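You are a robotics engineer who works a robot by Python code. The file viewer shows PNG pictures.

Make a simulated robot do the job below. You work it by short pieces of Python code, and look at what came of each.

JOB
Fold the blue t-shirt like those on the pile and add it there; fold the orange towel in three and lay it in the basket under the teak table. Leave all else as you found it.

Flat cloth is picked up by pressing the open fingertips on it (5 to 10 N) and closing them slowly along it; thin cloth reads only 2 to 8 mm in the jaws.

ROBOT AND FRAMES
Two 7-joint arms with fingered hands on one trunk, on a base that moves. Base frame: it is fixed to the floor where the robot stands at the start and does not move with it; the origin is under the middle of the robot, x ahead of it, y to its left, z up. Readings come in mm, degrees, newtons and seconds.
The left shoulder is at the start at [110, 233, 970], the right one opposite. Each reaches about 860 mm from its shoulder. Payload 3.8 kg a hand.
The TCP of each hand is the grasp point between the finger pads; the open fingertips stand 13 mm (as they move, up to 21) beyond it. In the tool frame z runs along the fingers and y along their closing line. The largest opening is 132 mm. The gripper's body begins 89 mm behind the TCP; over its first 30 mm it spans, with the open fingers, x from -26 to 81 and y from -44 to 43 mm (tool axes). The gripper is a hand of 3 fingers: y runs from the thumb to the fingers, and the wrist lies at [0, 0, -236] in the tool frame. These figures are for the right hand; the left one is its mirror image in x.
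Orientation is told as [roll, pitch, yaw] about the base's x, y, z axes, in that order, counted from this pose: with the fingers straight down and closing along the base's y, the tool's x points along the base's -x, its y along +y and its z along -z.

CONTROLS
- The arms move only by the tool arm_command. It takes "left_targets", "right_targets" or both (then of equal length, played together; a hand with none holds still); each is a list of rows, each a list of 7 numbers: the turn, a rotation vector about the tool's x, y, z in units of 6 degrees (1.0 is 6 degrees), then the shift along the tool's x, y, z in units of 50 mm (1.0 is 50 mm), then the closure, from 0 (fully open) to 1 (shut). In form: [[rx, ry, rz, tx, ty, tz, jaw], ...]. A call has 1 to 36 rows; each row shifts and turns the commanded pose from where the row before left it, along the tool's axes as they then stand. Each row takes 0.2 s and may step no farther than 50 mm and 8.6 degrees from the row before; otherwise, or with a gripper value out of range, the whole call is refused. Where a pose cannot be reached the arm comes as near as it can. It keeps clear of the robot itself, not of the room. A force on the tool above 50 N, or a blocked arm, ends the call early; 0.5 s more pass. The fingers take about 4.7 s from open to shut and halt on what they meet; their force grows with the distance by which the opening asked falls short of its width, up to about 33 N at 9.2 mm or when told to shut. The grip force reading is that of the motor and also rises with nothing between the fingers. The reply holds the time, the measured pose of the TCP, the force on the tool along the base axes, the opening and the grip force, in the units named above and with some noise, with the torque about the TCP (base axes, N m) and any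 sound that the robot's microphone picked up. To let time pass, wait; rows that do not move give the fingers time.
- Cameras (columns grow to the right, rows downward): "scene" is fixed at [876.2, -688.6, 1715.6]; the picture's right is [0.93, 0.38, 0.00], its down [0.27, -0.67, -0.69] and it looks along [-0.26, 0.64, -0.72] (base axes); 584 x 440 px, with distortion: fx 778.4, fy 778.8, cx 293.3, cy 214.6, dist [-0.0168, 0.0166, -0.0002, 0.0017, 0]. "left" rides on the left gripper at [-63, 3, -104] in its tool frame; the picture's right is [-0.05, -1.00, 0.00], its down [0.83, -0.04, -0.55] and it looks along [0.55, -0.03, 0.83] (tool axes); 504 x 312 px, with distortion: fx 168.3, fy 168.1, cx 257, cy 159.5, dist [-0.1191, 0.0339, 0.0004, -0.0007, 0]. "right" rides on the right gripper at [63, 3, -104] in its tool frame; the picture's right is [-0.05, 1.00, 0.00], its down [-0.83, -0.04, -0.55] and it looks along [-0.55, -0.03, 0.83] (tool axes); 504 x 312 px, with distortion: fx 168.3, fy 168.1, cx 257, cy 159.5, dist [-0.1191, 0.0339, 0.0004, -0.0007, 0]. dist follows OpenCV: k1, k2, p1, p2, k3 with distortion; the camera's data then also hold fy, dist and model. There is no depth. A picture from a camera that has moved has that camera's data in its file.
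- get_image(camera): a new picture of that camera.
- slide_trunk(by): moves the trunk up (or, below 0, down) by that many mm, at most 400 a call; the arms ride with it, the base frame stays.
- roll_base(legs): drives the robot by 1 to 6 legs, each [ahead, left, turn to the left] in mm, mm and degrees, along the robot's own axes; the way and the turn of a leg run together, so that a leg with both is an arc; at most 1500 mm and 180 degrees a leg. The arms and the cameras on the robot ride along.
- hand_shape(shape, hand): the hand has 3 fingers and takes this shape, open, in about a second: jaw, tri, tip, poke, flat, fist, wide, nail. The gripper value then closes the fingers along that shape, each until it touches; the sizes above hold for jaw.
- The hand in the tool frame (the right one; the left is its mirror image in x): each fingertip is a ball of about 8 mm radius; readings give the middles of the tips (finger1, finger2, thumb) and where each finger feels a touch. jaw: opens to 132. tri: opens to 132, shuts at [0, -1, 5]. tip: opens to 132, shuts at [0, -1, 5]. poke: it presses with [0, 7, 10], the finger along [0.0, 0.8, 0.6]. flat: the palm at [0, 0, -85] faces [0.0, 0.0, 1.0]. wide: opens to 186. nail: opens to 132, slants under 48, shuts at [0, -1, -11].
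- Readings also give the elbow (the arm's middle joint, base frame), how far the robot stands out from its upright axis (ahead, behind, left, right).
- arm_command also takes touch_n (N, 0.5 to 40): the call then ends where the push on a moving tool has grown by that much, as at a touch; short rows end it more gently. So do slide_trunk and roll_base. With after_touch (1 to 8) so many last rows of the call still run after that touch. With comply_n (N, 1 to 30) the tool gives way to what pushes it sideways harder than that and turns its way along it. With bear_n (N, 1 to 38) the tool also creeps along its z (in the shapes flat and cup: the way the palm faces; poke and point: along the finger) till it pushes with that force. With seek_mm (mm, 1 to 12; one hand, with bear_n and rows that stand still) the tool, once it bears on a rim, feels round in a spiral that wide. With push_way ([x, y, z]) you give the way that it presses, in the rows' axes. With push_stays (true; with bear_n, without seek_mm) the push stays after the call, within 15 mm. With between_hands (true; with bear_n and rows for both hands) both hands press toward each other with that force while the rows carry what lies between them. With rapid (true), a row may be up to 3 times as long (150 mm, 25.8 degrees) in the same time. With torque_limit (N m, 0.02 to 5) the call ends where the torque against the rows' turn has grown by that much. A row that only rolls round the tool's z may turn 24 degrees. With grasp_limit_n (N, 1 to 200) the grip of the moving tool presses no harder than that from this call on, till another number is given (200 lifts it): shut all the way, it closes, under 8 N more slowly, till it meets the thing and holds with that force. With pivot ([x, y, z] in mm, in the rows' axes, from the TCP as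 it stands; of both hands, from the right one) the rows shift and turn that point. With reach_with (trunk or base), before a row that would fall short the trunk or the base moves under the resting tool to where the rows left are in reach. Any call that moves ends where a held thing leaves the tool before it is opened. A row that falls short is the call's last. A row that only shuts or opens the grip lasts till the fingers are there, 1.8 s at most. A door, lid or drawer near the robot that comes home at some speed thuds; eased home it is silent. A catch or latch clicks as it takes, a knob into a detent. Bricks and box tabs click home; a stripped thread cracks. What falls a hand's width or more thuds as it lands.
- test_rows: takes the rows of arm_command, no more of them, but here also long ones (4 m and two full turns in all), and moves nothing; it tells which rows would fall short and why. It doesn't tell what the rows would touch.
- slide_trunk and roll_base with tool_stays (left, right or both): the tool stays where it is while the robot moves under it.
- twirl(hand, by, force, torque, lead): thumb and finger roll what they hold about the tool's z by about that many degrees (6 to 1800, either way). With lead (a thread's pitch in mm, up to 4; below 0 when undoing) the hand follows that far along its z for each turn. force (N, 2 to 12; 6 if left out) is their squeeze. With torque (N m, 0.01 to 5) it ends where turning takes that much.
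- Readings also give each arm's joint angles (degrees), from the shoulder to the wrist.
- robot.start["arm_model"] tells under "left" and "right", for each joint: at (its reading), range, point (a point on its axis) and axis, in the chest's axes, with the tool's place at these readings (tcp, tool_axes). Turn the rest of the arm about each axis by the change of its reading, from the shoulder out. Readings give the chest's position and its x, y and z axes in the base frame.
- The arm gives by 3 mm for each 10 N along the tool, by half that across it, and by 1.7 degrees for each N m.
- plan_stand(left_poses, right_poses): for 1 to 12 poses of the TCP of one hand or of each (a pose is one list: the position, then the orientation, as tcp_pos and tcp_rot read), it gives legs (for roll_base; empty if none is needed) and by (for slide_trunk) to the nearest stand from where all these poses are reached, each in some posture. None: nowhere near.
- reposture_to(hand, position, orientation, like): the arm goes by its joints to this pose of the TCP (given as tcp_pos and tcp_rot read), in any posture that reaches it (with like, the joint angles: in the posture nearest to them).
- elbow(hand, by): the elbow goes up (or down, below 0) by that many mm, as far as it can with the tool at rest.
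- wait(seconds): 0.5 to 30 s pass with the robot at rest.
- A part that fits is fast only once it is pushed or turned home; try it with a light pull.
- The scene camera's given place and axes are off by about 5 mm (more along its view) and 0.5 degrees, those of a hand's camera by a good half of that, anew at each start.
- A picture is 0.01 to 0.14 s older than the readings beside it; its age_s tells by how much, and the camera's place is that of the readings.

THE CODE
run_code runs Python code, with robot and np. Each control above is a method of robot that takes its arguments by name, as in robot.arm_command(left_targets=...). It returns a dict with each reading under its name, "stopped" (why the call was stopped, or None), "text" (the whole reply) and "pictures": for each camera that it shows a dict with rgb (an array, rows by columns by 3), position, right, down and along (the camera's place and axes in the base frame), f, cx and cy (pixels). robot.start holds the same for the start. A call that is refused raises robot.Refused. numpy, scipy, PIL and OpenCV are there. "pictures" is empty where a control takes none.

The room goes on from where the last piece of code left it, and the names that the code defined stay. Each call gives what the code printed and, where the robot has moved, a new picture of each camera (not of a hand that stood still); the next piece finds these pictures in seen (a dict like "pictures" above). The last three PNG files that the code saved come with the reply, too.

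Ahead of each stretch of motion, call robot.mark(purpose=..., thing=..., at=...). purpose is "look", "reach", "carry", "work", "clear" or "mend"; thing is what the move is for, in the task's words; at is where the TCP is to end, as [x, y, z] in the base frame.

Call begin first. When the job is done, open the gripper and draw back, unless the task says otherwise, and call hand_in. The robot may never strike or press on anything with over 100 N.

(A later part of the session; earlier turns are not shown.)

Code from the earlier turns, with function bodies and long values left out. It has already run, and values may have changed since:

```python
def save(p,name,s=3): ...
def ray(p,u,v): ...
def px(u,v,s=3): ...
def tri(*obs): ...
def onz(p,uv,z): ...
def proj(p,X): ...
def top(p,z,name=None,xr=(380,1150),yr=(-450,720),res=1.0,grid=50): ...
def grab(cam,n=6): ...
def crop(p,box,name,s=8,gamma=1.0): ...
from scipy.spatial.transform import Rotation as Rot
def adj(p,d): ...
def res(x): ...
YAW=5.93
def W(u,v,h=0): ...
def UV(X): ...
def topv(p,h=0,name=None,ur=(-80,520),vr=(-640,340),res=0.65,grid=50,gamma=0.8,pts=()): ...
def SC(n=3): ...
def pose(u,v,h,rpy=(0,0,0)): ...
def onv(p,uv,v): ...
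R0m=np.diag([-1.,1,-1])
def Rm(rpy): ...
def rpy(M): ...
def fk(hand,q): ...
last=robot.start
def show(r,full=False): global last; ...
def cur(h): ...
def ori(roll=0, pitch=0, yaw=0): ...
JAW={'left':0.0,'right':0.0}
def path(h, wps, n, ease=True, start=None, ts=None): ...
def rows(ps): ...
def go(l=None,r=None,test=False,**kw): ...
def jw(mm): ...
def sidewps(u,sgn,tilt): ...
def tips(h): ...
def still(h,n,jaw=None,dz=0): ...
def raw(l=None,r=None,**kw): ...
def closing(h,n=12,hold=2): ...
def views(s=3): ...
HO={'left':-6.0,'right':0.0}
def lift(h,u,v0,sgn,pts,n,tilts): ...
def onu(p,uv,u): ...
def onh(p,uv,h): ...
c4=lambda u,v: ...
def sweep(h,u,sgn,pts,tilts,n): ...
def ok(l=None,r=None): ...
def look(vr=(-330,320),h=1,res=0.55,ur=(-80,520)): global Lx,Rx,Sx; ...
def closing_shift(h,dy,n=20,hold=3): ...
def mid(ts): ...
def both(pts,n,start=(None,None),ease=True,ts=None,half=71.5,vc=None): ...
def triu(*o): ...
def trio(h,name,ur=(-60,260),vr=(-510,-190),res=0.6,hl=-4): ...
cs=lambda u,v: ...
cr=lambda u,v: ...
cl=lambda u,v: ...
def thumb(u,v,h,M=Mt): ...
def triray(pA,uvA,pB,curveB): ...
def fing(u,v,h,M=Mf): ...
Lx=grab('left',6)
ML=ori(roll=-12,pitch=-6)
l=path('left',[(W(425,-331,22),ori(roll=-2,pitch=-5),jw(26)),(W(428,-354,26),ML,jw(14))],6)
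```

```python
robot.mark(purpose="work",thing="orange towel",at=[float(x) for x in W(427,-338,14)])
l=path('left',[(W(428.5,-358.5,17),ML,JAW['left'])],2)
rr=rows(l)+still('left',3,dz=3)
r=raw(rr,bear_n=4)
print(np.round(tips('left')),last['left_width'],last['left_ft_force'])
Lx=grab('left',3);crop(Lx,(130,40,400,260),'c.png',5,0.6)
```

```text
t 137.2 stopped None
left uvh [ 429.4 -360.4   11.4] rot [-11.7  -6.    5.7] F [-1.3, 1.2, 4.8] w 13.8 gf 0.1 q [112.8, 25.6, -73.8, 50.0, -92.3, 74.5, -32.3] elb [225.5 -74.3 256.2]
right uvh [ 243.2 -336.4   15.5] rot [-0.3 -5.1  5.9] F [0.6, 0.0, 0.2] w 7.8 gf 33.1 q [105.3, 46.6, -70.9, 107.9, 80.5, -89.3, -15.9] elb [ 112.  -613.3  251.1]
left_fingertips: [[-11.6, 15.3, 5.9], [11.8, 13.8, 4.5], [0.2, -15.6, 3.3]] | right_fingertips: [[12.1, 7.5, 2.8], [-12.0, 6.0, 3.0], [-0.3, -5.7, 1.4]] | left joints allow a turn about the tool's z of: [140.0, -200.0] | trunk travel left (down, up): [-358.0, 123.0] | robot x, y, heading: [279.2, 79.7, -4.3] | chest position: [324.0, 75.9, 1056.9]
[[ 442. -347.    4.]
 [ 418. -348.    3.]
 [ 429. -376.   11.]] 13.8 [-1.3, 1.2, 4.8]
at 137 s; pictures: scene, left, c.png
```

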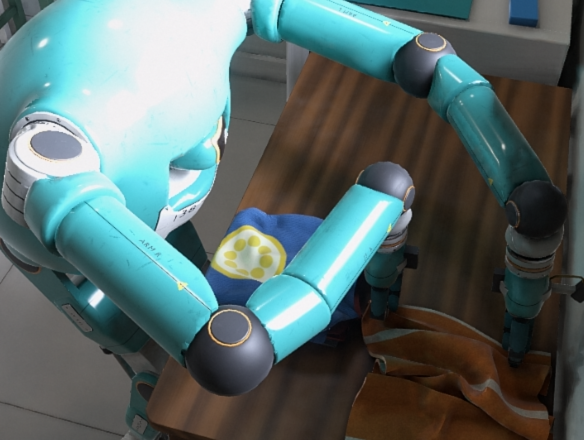

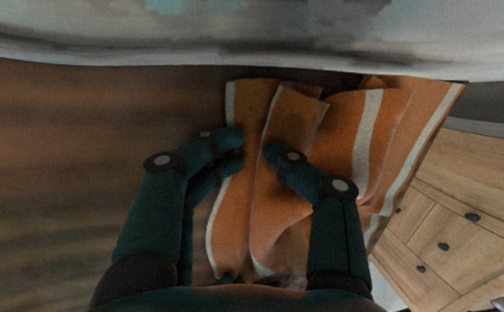

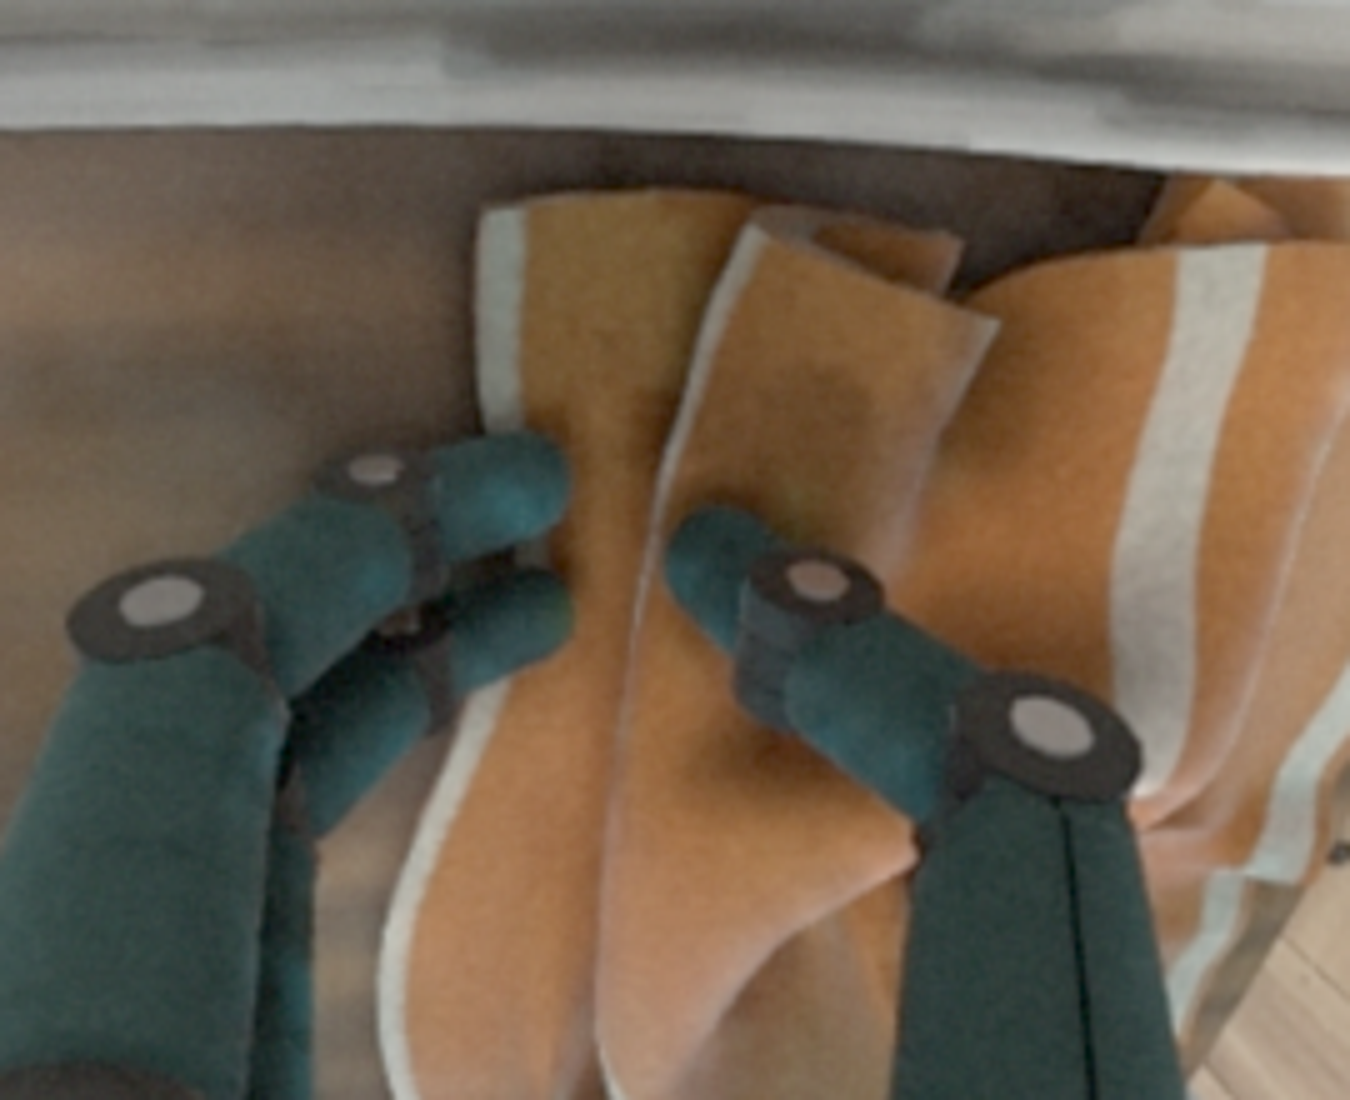

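```python
ML=ori(roll=-7,pitch=-5)
l=path('left',[(W(428,-337,11.6),ML,jw(59))],9,ease=False)
r=raw(rows(l),bear_n=4)
print(np.round(tips('left')),last['left_width'],last['left_ft_force'])
Lx=grab('left',3);crop(Lx,(130,40,400,260),'c.png',5,0.6)
Sx=SC();topv(Sx,5,'t1.png',vr=(-520,-220),res=0.35,ur=(200,520));
```

```text
t 139.5 stopped None
left uvh [ 427.5 -337.    13.7] rot [-7.2 -5.1  5.6] F [-0.3, 0.2, 5.6] w 61.6 gf 0.1 q [113.7, 26.9, -75.1, 51.1, -92.3, 78.5, -31.8] elb [227.8 -68.5 262. ]
right uvh [ 243.2 -336.5   15.5] rot [-0.2 -5.1  5.9] F [0.4, 0.0, 0.3] w 7.8 gf 33.6 q [105.3, 46.6, -70.9, 107.9, 80.5, -89.3, -15.9] elb [ 112.  -613.3  251.1]
left_fingertips: [[-12.2, 42.1, 4.9], [12.6, 43.0, 4.5], [0.4, -35.4, 2.6]] | right_fingertips: [[12.1, 7.5, 2.8], [-12.0, 6.0, 3.0], [-0.3, -5.7, 1.4]] | left joints allow a turn about the tool's z of: [140.0, -200.0] | trunk travel left (down, up): [-358.0, 123.0] | robot x, y, heading: [279.2, 79.7, -4.3] | chest position: [324.1, 75.8, 1056.8]
[[ 441. -296.    5.]
 [ 416. -295.    3.]
 [ 427. -372.   16.]] 61.6 [-0.3, 0.2, 5.6]
at 140 s; pictures: scene, left, c.png, t1.png
```

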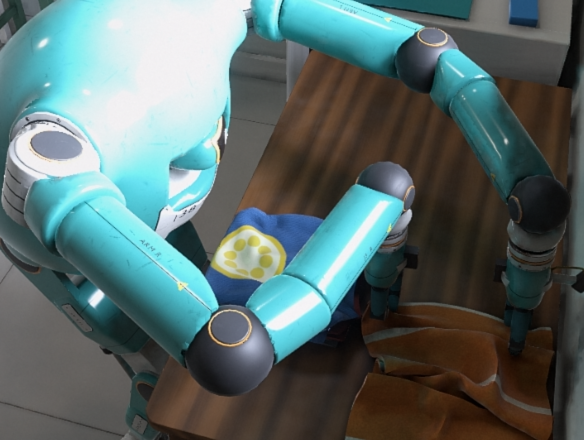

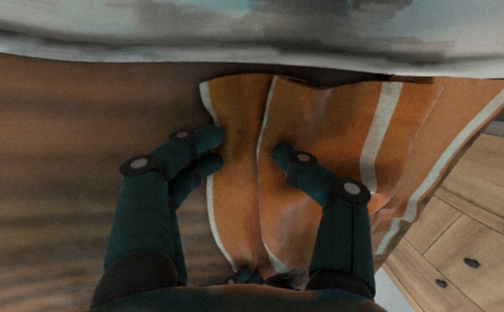

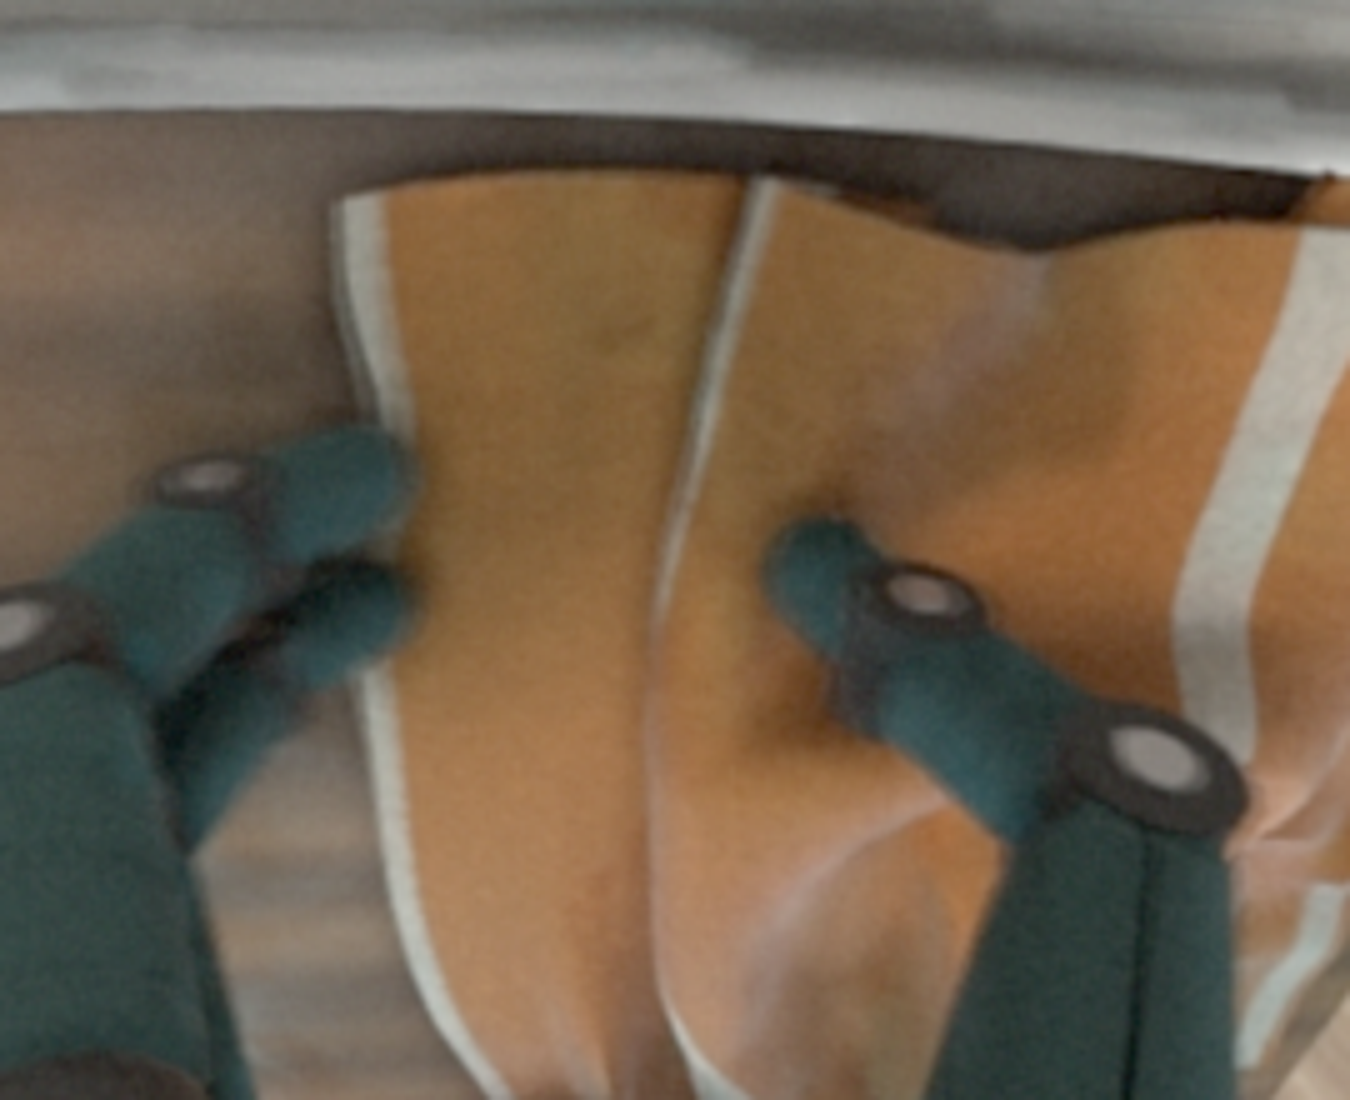

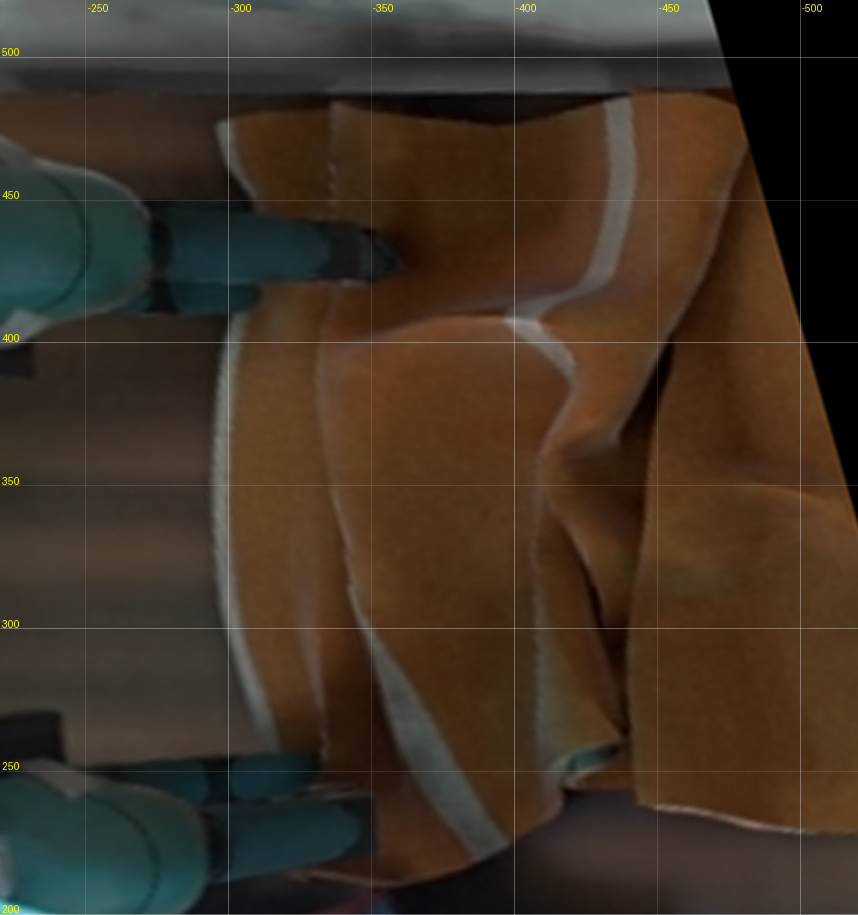

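```python
def pc(x,y): return (130+(x+0.5)/5-0.5,40+(y+0.5)/5-0.5)
for nm,pts_,hh in (('edge',[(335,205),(338,320),(365,415),(355,545),(355,690),(370,860),(420,1010)],-2),('lip',[(752,180),(715,330),(680,480),(655,590),(648,700),(650,860)],8)):
    for q in pts_: print(nm,q,np.round(onh(Lx,pc(*q),hh)))
topv(Lx,-2,'t1.png',vr=(-440,-240),ur=(330,510),res=0.2,grid=10,pts=[t for t in tips('left')]);
for a,b in (((752,180),(485,-336)),((655,590),(410,-333))):
    X=tri([(Lx,pc(*a)),(Sx,proj(Sx,W(b[0],b[1],5)[None])[0])]) if False else None
```

```text
edge (335, 205) [ 475. -296.   -2.]
edge (338, 320) [ 460. -295.   -2.]
edge (365, 415) [ 446. -297.   -2.]
edge (355, 545) [ 425. -293.   -2.]
edge (355, 690) [ 397. -290.   -2.]
edge (370, 860) [ 356. -287.   -2.]
edge (420, 1010) [ 307. -292.   -2.]
lip (752, 180) [ 479. -350.    8.]
lip (715, 330) [ 460. -346.    8.]
lip (680, 480) [ 438. -343.    8.]
lip (655, 590) [ 420. -340.    8.]
lip (648, 700) [ 399. -340.    8.]
lip (650, 860) [ 362. -342.    8.]
at 140 s; pictures: t1.png
```

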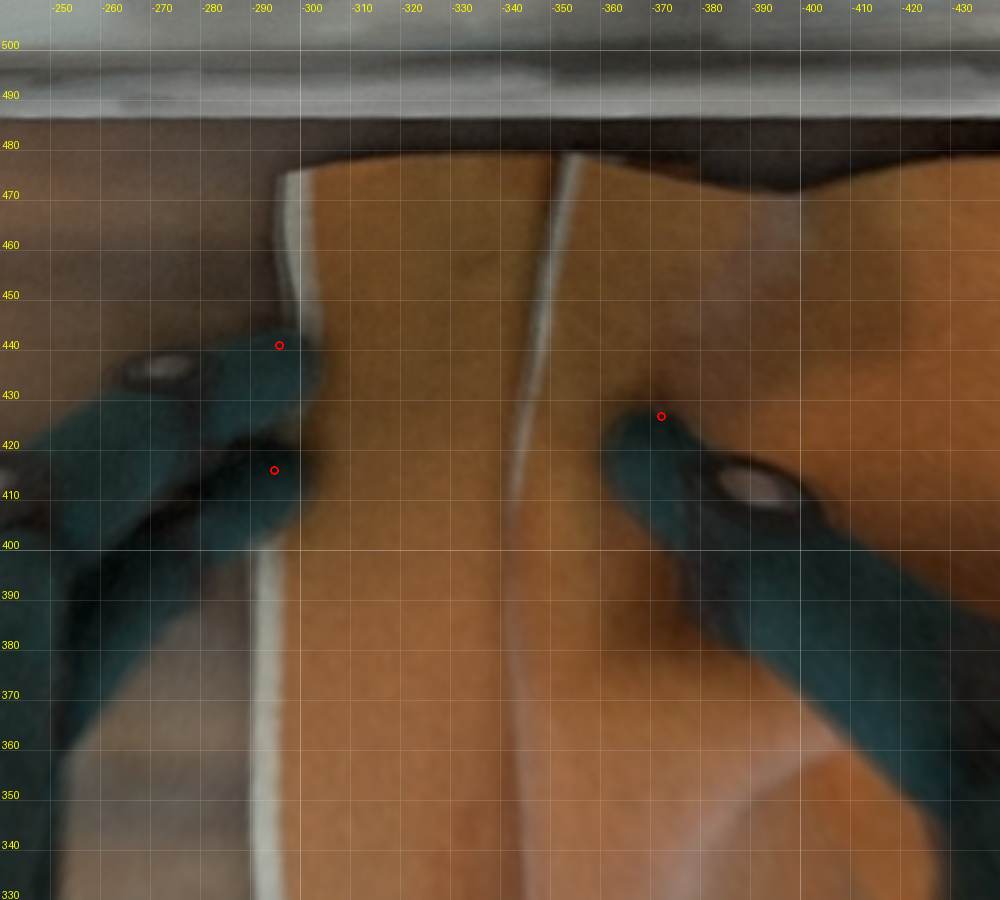

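```python
robot.mark(purpose="reach",thing="orange towel",at=[float(x) for x in W(426,-330,10)])
ML=ori(roll=-4,pitch=-5)
l=path('left',[(W(427,-335,24),ori(roll=-6,pitch=-5),jw(54)),(W(426,-319,25),ML,jw(18)),(W(426,-318.5,14),ML,jw(15))],12,ts=[0,2.5,9,12],ease=False)
if ok(l):
    r=go(l)
    r=raw(still('left',3,dz=3),bear_n=5)
print(np.round(tips('left')),last['left_width'],last['left_ft_force'])
Lx=grab('left',3);crop(Lx,(130,40,400,260),'c.png',5,0.6)
```

```text
t 143.2 stopped None
left uvh [ 426.4 -317.9   11.4] rot [-4.1 -4.7  6.2] F [0.1, -0.1, 0.9] w 14.7 gf 0.1 q [113.7, 28.3, -76.3, 52.9, -92.7, 80.7, -30.5] elb [230.1 -60.7 264. ]
right uvh [ 243.4 -336.6   15.5] rot [-0.2 -5.1  5.9] F [0.2, 0.0, 0.3] w 7.8 gf 33.5 q [105.3, 46.6, -70.8, 107.9, 80.5, -89.3, -15.9] elb [ 112.  -613.3  251.1]
left_fingertips: [[-12.0, 15.5, 5.5], [12.9, 14.8, 5.0], [0.1, -16.0, 4.4]] | right_fingertips: [[12.1, 7.5, 2.8], [-12.0, 6.0, 3.0], [-0.3, -5.7, 1.4]] | left joints allow a turn about the tool's z of: [140.0, -200.0] | trunk travel left (down, up): [-358.0, 124.0] | robot x, y, heading: [279.2, 79.7, -4.3] | chest position: [324.3, 75.8, 1056.9]
t 144.2 stopped None
left uvh [ 426.4 -317.4    9.5] rot [-4.  -4.7  6.2] F [-0.1, 0.5, 6.6] w 15.4 gf 0.1 q [113.6, 28.1, -76.4, 52.5, -92.8, 80.6, -30.7] elb [228.8 -61.6 262.9]
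right uvh [ 243.1 -336.4   15.5] rot [-0.3 -5.1  5.9] F [0.5, 0.2, 0.4] w 7.8 gf 33.0 q [105.3, 46.6, -70.9, 107.9, 80.5, -89.3, -15.9] elb [ 112.  -613.3  251.1]
left_fingertips: [[-12.0, 15.5, 5.5], [12.8, 13.1, 4.8], [-0.1, -16.7, 4.2]] | right_fingertips: [[12.1, 7.5, 2.8], [-12.0, 6.0, 3.0], [-0.3, -5.7, 1.4]] | left joints allow a turn about the tool's z of: [140.0, -200.0] | trunk travel left (down, up): [-358.0, 124.0] | robot x, y, heading: [279.2, 79.7, -4.3] | chest position: [323.9, 75.9, 1056.9]
[[ 439. -302.    4.]
 [ 414. -305.    3.]
 [ 427. -334.    6.]] 15.4 [-0.1, 0.5, 6.6]
at 144 s; pictures: scene, left, c.png
```

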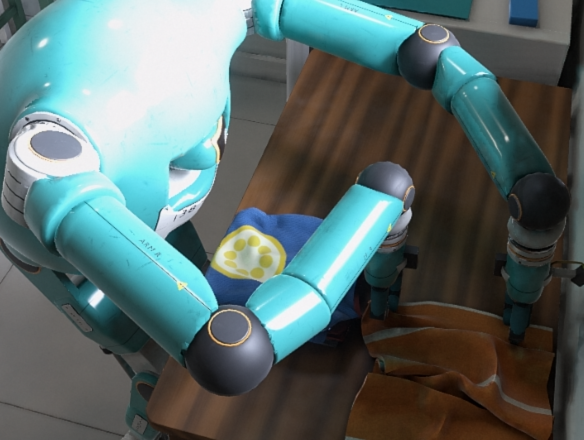

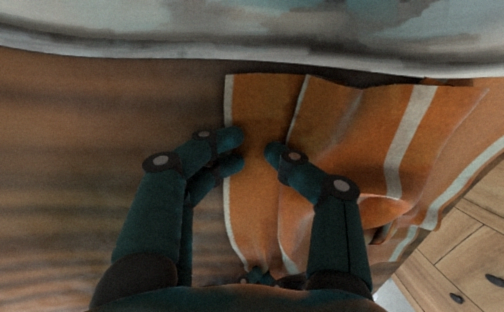

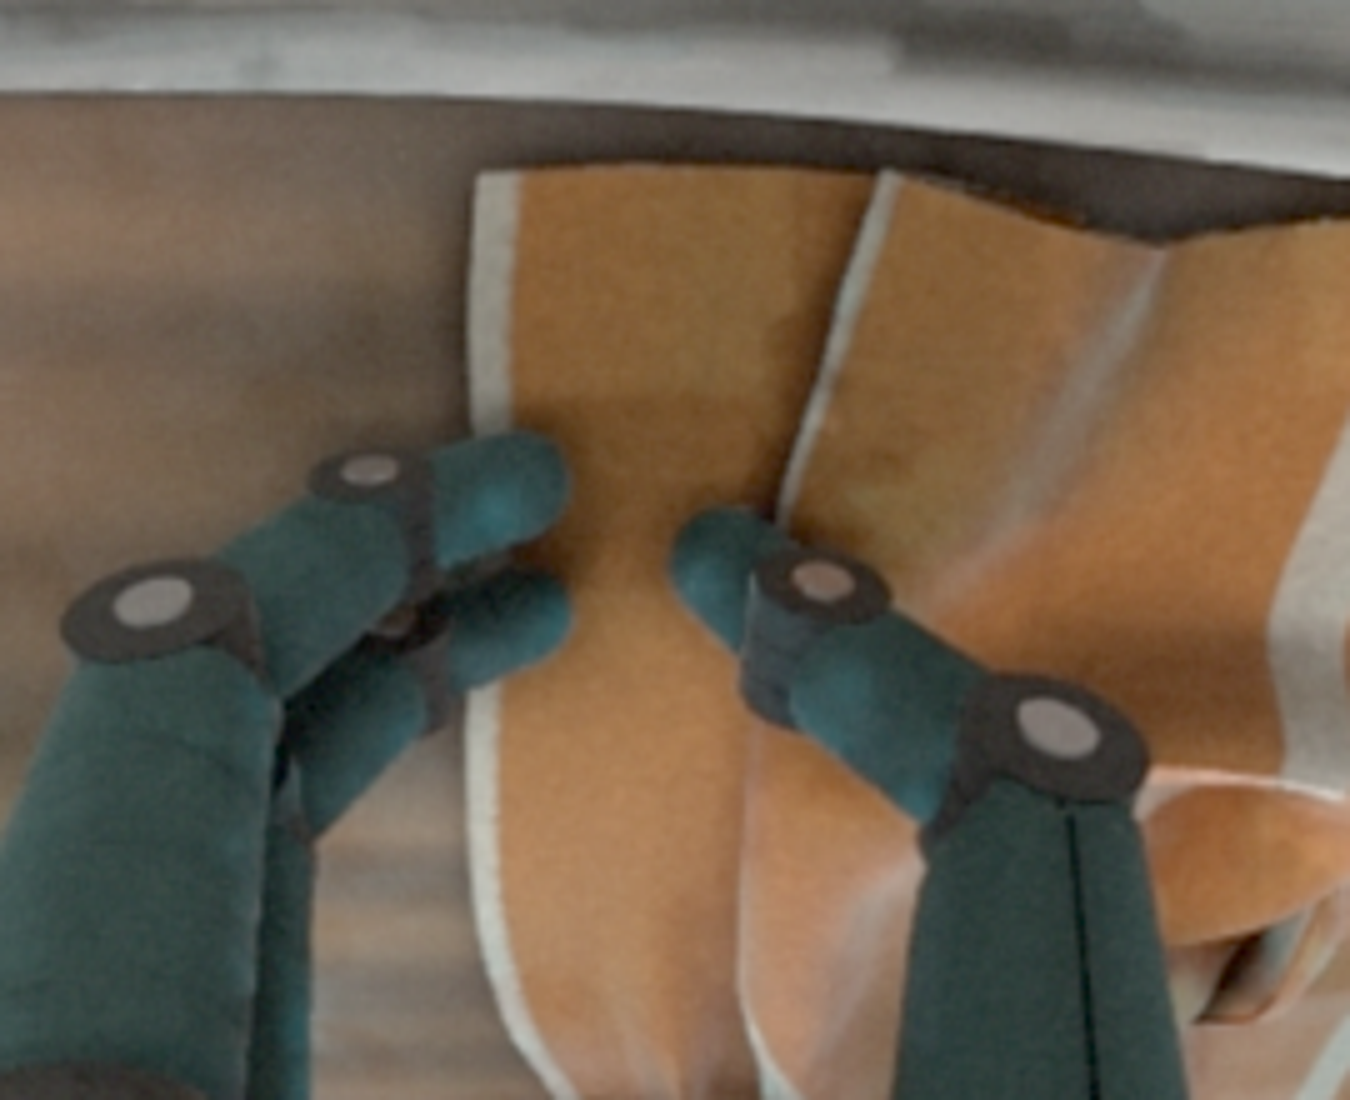

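```python
robot.mark(purpose="work",thing="orange towel",at=[float(x) for x in W(426,-330,9)])
ML=ori(roll=0.5,pitch=-4.5)
l=path('left',[(W(426.4,-329,9.6),ori(roll=-2.5,pitch=-4.7),jw(38)),(W(426.4,-329.3,9),ML,jw(38))],7,ts=[0,5,7],ease=False)
r=raw(rows(l),bear_n=6)
print(np.round(tips('left')),last['left_width'],last['left_ft_force'])
print([x for x in last['text'].split('\n') if 'touch' in x])
Lx=grab('left',3);crop(Lx,(130,40,400,260),'c.png',5,0.6)
```

```text
t 146.2 stopped None
left uvh [ 426.5 -330.5    9. ] rot [ 0.5 -4.5  6.1] F [0.2, -0.7, 5.2] w 39.8 gf 0.0 q [116.0, 21.0, -78.0, 42.1, -93.2, 83.9, -33.4] elb [ 217.4 -102.4  265.1]
right uvh [ 243.2 -336.5   15.6] rot [-0.2 -5.1  5.9] F [0.2, 0.3, 0.4] w 7.8 gf 33.0 q [105.3, 46.6, -70.9, 107.9, 80.5, -89.3, -15.9] elb [ 112.  -613.3  251.1]
left_fingertips: [[-12.4, 26.6, 5.0], [11.7, 30.2, 4.7], [0.1, -28.1, 4.0]] | right_fingertips: [[12.1, 7.5, 2.8], [-12.0, 6.0, 3.0], [-0.3, -5.7, 1.4]] | left joints allow a turn about the tool's z of: [140.0, -200.0] | trunk travel left (down, up): [-358.0, 124.0] | robot x, y, heading: [279.2, 79.7, -4.3] | chest position: [324.1, 75.7, 1056.9]
[[ 439. -304.    5.]
 [ 415. -300.    4.]
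 [ 427. -359.    5.]] 39.8 [0.2, -0.7, 5.2]
[]
at 146 s; pictures: scene, left, c.png
```

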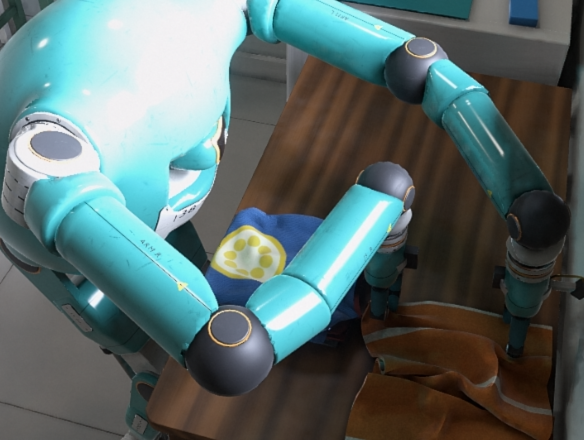

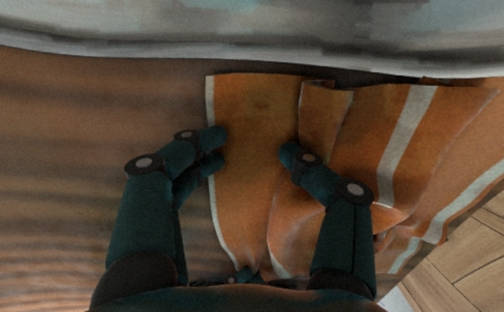

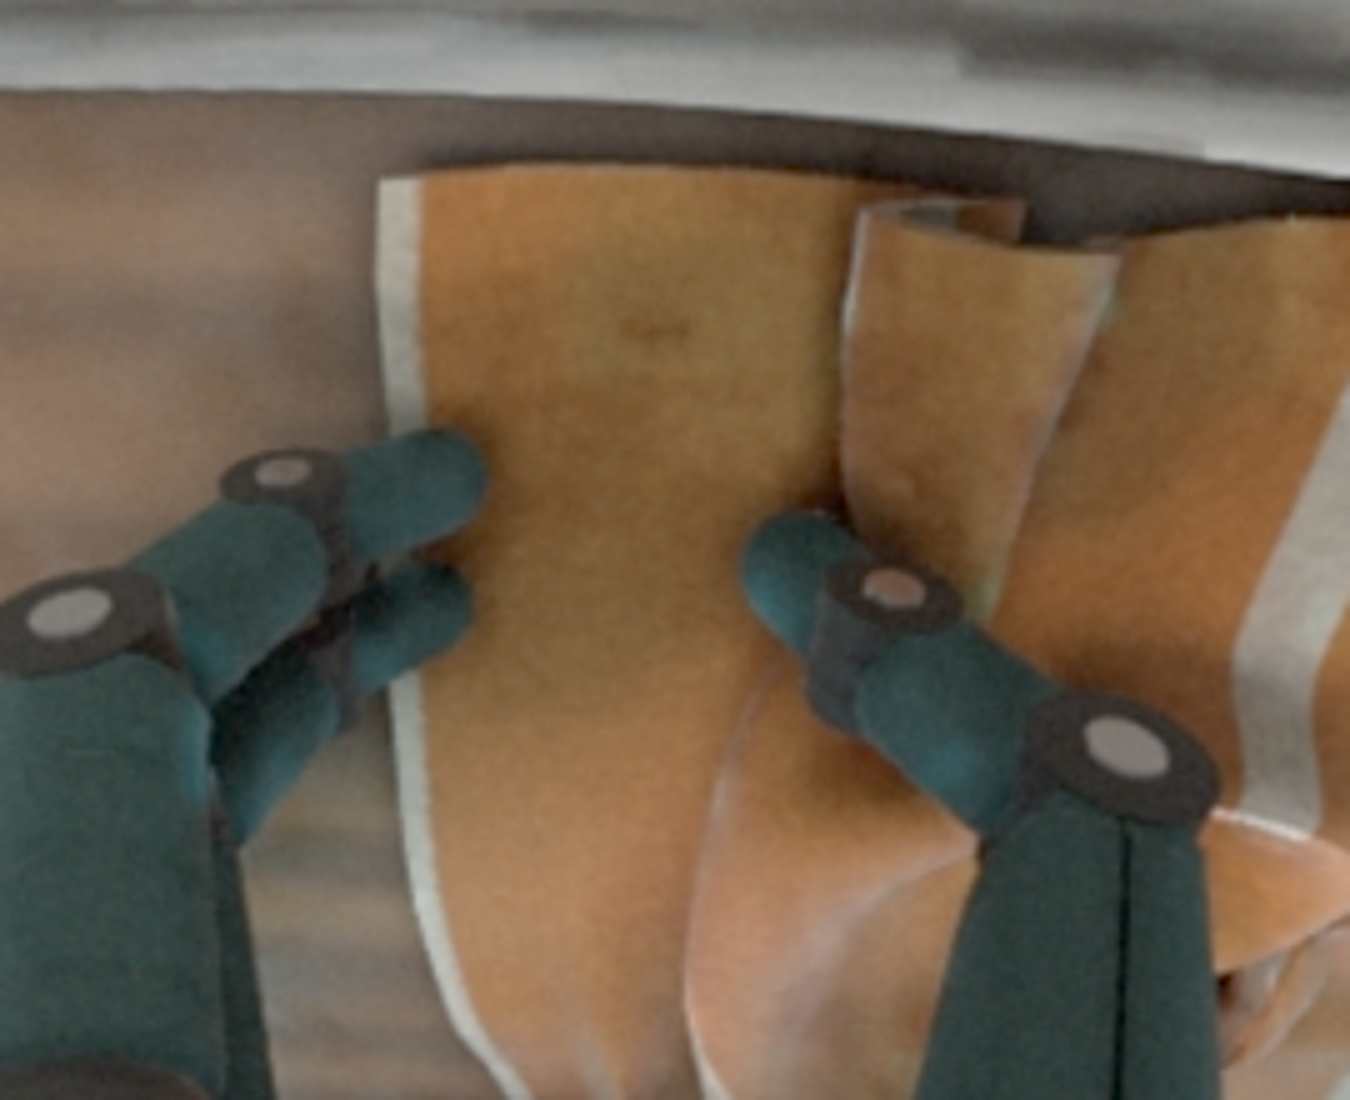

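```python
robot.mark(purpose="reach",thing="orange towel",at=[float(x) for x in W(426,-330,9)])
ML=ori(roll=1.5,pitch=-4.5)
l=path('left',[(cur('left')[0],ML,JAW['left'])],2,ease=False)
r=raw(rows(l)+closing('left',9,2),bear_n=8)
print(np.round(tips('left')),last['left_width'],last['left_ft_force'])
Lx=grab('left',3);crop(Lx,(130,40,400,260),'c.png',5,0.6)
```

```text
t 150.6 stopped None
left uvh [ 426.4 -329.8    6.1] rot [ 1.5 -4.7  5.9] F [0.0, 1.4, 8.3] w 8.6 gf 32.6 q [116.0, 20.0, -78.6, 40.8, -93.6, 84.2, -33.8] elb [ 216.  -107.4  263.9]
right uvh [ 243.3 -336.3   15.7] rot [-0.3 -5.1  5.9] F [0.3, 0.1, 0.2] w 7.8 gf 33.5 q [105.3, 46.6, -70.9, 107.9, 80.5, -89.3, -15.9] elb [ 112.  -613.3  251.1]
left_mean force: [0.05, 0.55, 7.43] | left_fingertips: [[-11.8, 7.0, 3.1], [11.6, 7.6, 2.6], [0.7, -5.1, -0.6]] | right_mean force: [0.4, 0.14, 0.25] | right_fingertips: [[12.1, 7.5, 2.8], [-12.0, 6.0, 3.0], [-0.3, -5.7, 1.4]] | left joints allow a turn about the tool's z of: [130.0, -200.0] | trunk travel left (down, up): [-358.0, 124.0] | robot x, y, heading: [279.2, 79.7, -4.3] | chest position: [323.9, 75.9, 1056.8]
[[ 438. -323.    4.]
 [ 415. -322.    3.]
 [ 426. -335.    6.]] 8.6 [0.0, 1.4, 8.3]
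at 151 s; pictures: scene, left, c.png
```

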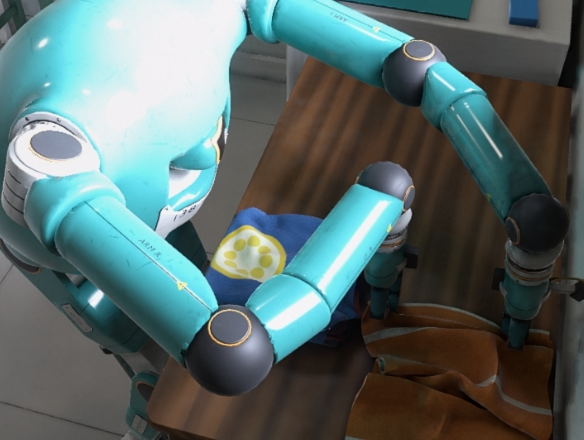

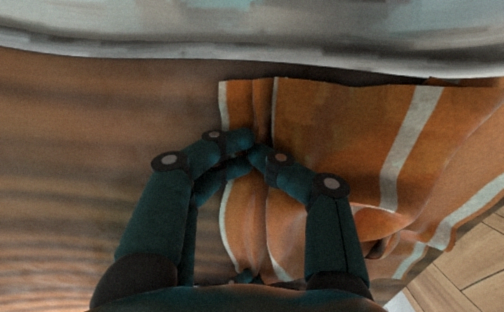

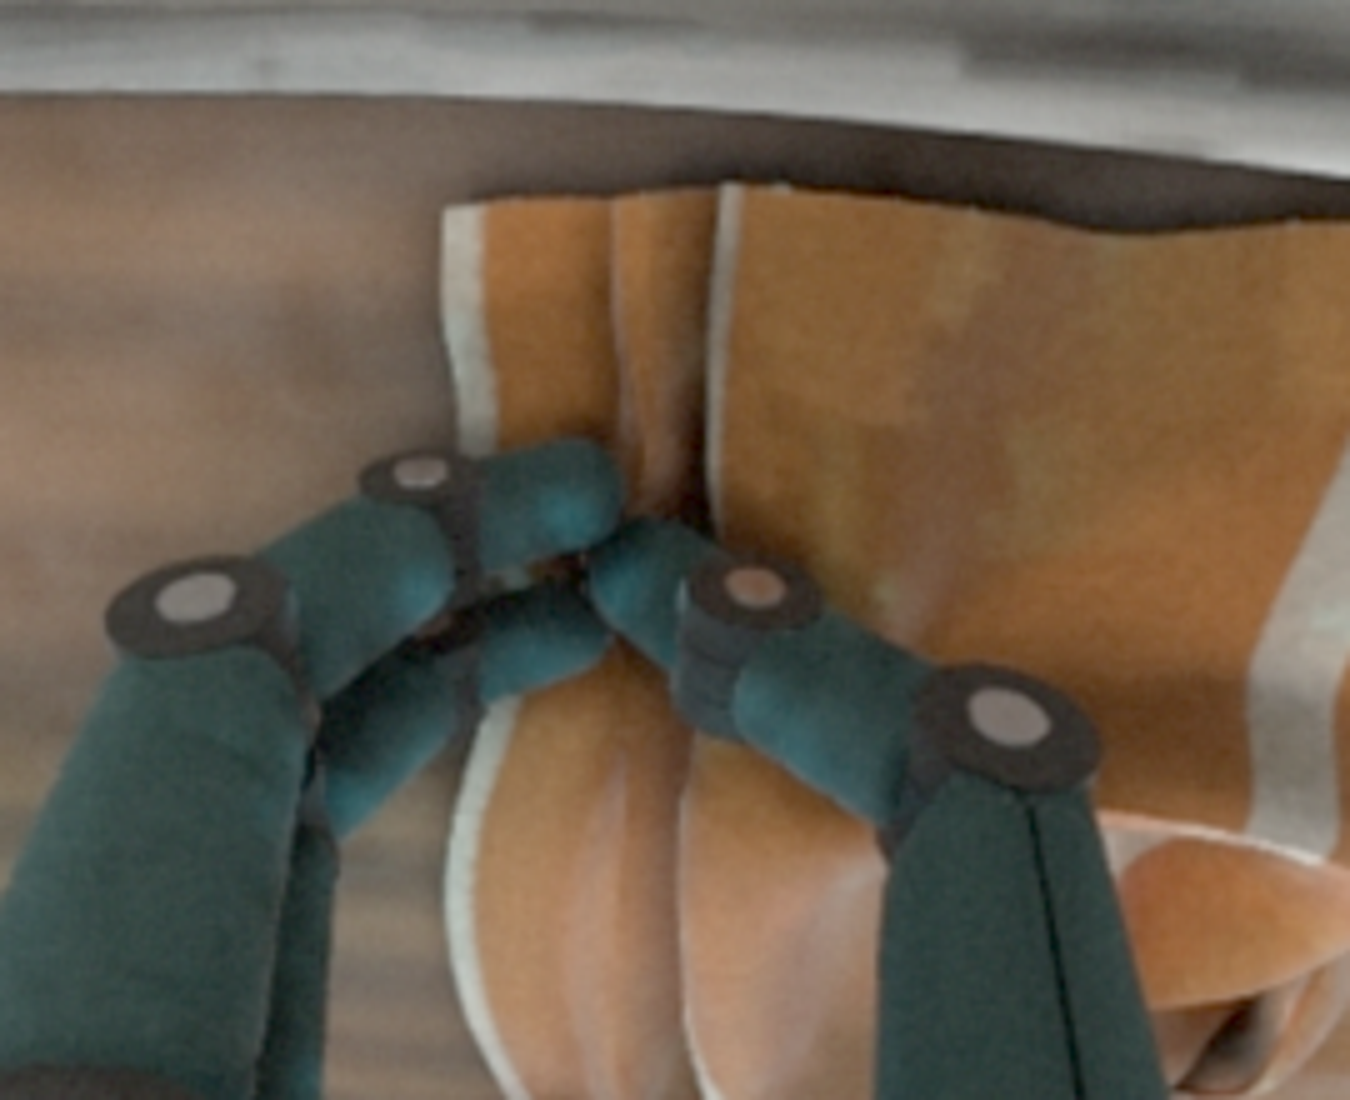

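```python
SEP=183.
def pair(cu,cv,h,psi,al,p0=0,sep=None,rl=(0,0)):
    s=(SEP if sep is None else sep)/2;a=np.radians(psi);out=[]
    T=Rot.from_euler('z',YAW,degrees=True).as_matrix()
    for hh,sg,ro in(('left',1,rl[0]),('right',-1,rl[1])):
        M=T@Rot.from_euler('x',ro,degrees=True).as_matrix()@Rot.from_euler('z',psi,degrees=True).as_matrix()@Rot.from_euler('xy',[-al,p0],degrees=True).as_matrix()@R0m
        out.append((W(cu+sg*s*np.cos(a),cv+sg*s*np.sin(a),h+HO[hh]),M))
    return out
def ppath(wps,n,ts=None,ease=True,start=(None,None),jaw=1.0):
    P=[pair(*w[:5],**(w[5] if len(w)>5 else {})) for w in wps]
    J=jaw if isinstance(jaw,(list,tuple)) else [jaw]*len(wps)
    if ts is None:
        c=[(cur('left')[0]+cur('right')[0])/2 if start[0] is None else (start[0][0]+start[1][0])/2]+[(p[0][0]+p[1][0])/2 for p in P]
        ts=np.r_[0,np.cumsum([max(1,np.linalg.norm(c[i+1]-c[i])) for i in range(len(P))])]
    return [path(h,[(p[i][0],p[i][1],j) for p,j in zip(P,J)],n,ts=ts,ease=ease,start=start[i]) for i,h in enumerate(('left','right'))]
def mx(ps):
    r=np.array(rows(ps));return round(float(np.linalg.norm(r[:,:3],axis=1).max()*6),1),round(float(np.linalg.norm(r[:,3:6],axis=1).max()*50),1)
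WP=[(335,-318,70,3,0,dict(p0=-5)),(335,-275,200,25,10,dict(p0=-4)),(335,-185,350,60,30,dict(p0=-2)),(340,-70,470,90,50)]
l,r_=ppath(WP,28)
print(mx(l),mx(r_),ok(l,r_))
```

```text
(5.4, 28.3) (5.4, 22.6) True
at 151 s; pictures: scene
```

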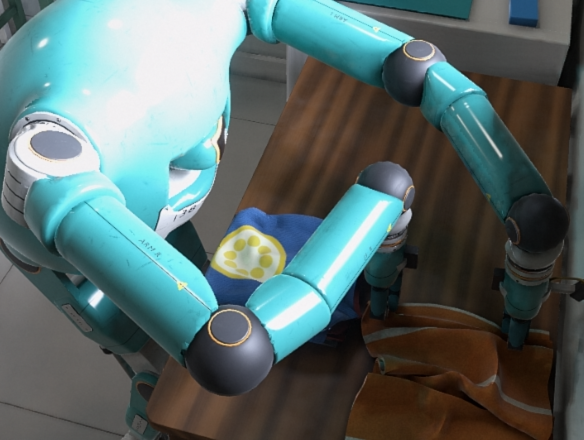

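```python
robot.mark(purpose="carry",thing="orange towel",at=[float(x) for x in W(340,-70,470)])
LP,RP=l,r_
k=6
print(UV(LP[k][0]),UV(RP[k][0]))
r=go(LP[:k+1],RP[:k+1])
look(vr=(-620,-120),h=5,res=0.55,ur=(100,520))
```

```text
[ 425.7 -299.9   94.2] [ 244.4 -320.    99.5]
t 152.3 stopped None
left uvh [ 425.6 -300.1   90.2] rot [-2.4 -4.9 13.6] F [0.3, -0.1, 0.1] w 7.8 gf 32.9 q [120.2, 32.2, -74.9, 55.9, -90.3, 89.1, -22.3] elb [231.  -49.7 308.1]
right uvh [ 245.2 -320.1   99.8] rot [-2.  -5.2 14.1] F [0.0, -0.1, -0.2] w 7.4 gf 32.9 q [113.8, 45.0, -65.9, 105.8, 88.6, -97.1, -22.6] elb [ 123.3 -594.4  296. ]
left_fingertips: [[-11.8, 7.0, 3.1], [12.4, 7.1, 2.8], [0.7, -5.1, -0.6]] | right_fingertips: [[12.1, 7.5, 2.8], [-12.0, 6.0, 3.0], [-0.3, -5.7, 1.4]] | left joints allow a turn about the tool's z of: [150.0, -190.0] | right joints allow a turn about the tool's z of: [190.0, -150.0] | trunk travel left (down, up): [-358.0, 124.0] | robot x, y, heading: [279.2, 79.7, -4.3] | chest position: [324.5, 75.6, 1056.8]
at 153 s; pictures: scene, right, left, t1.png, b.png, c.png
```

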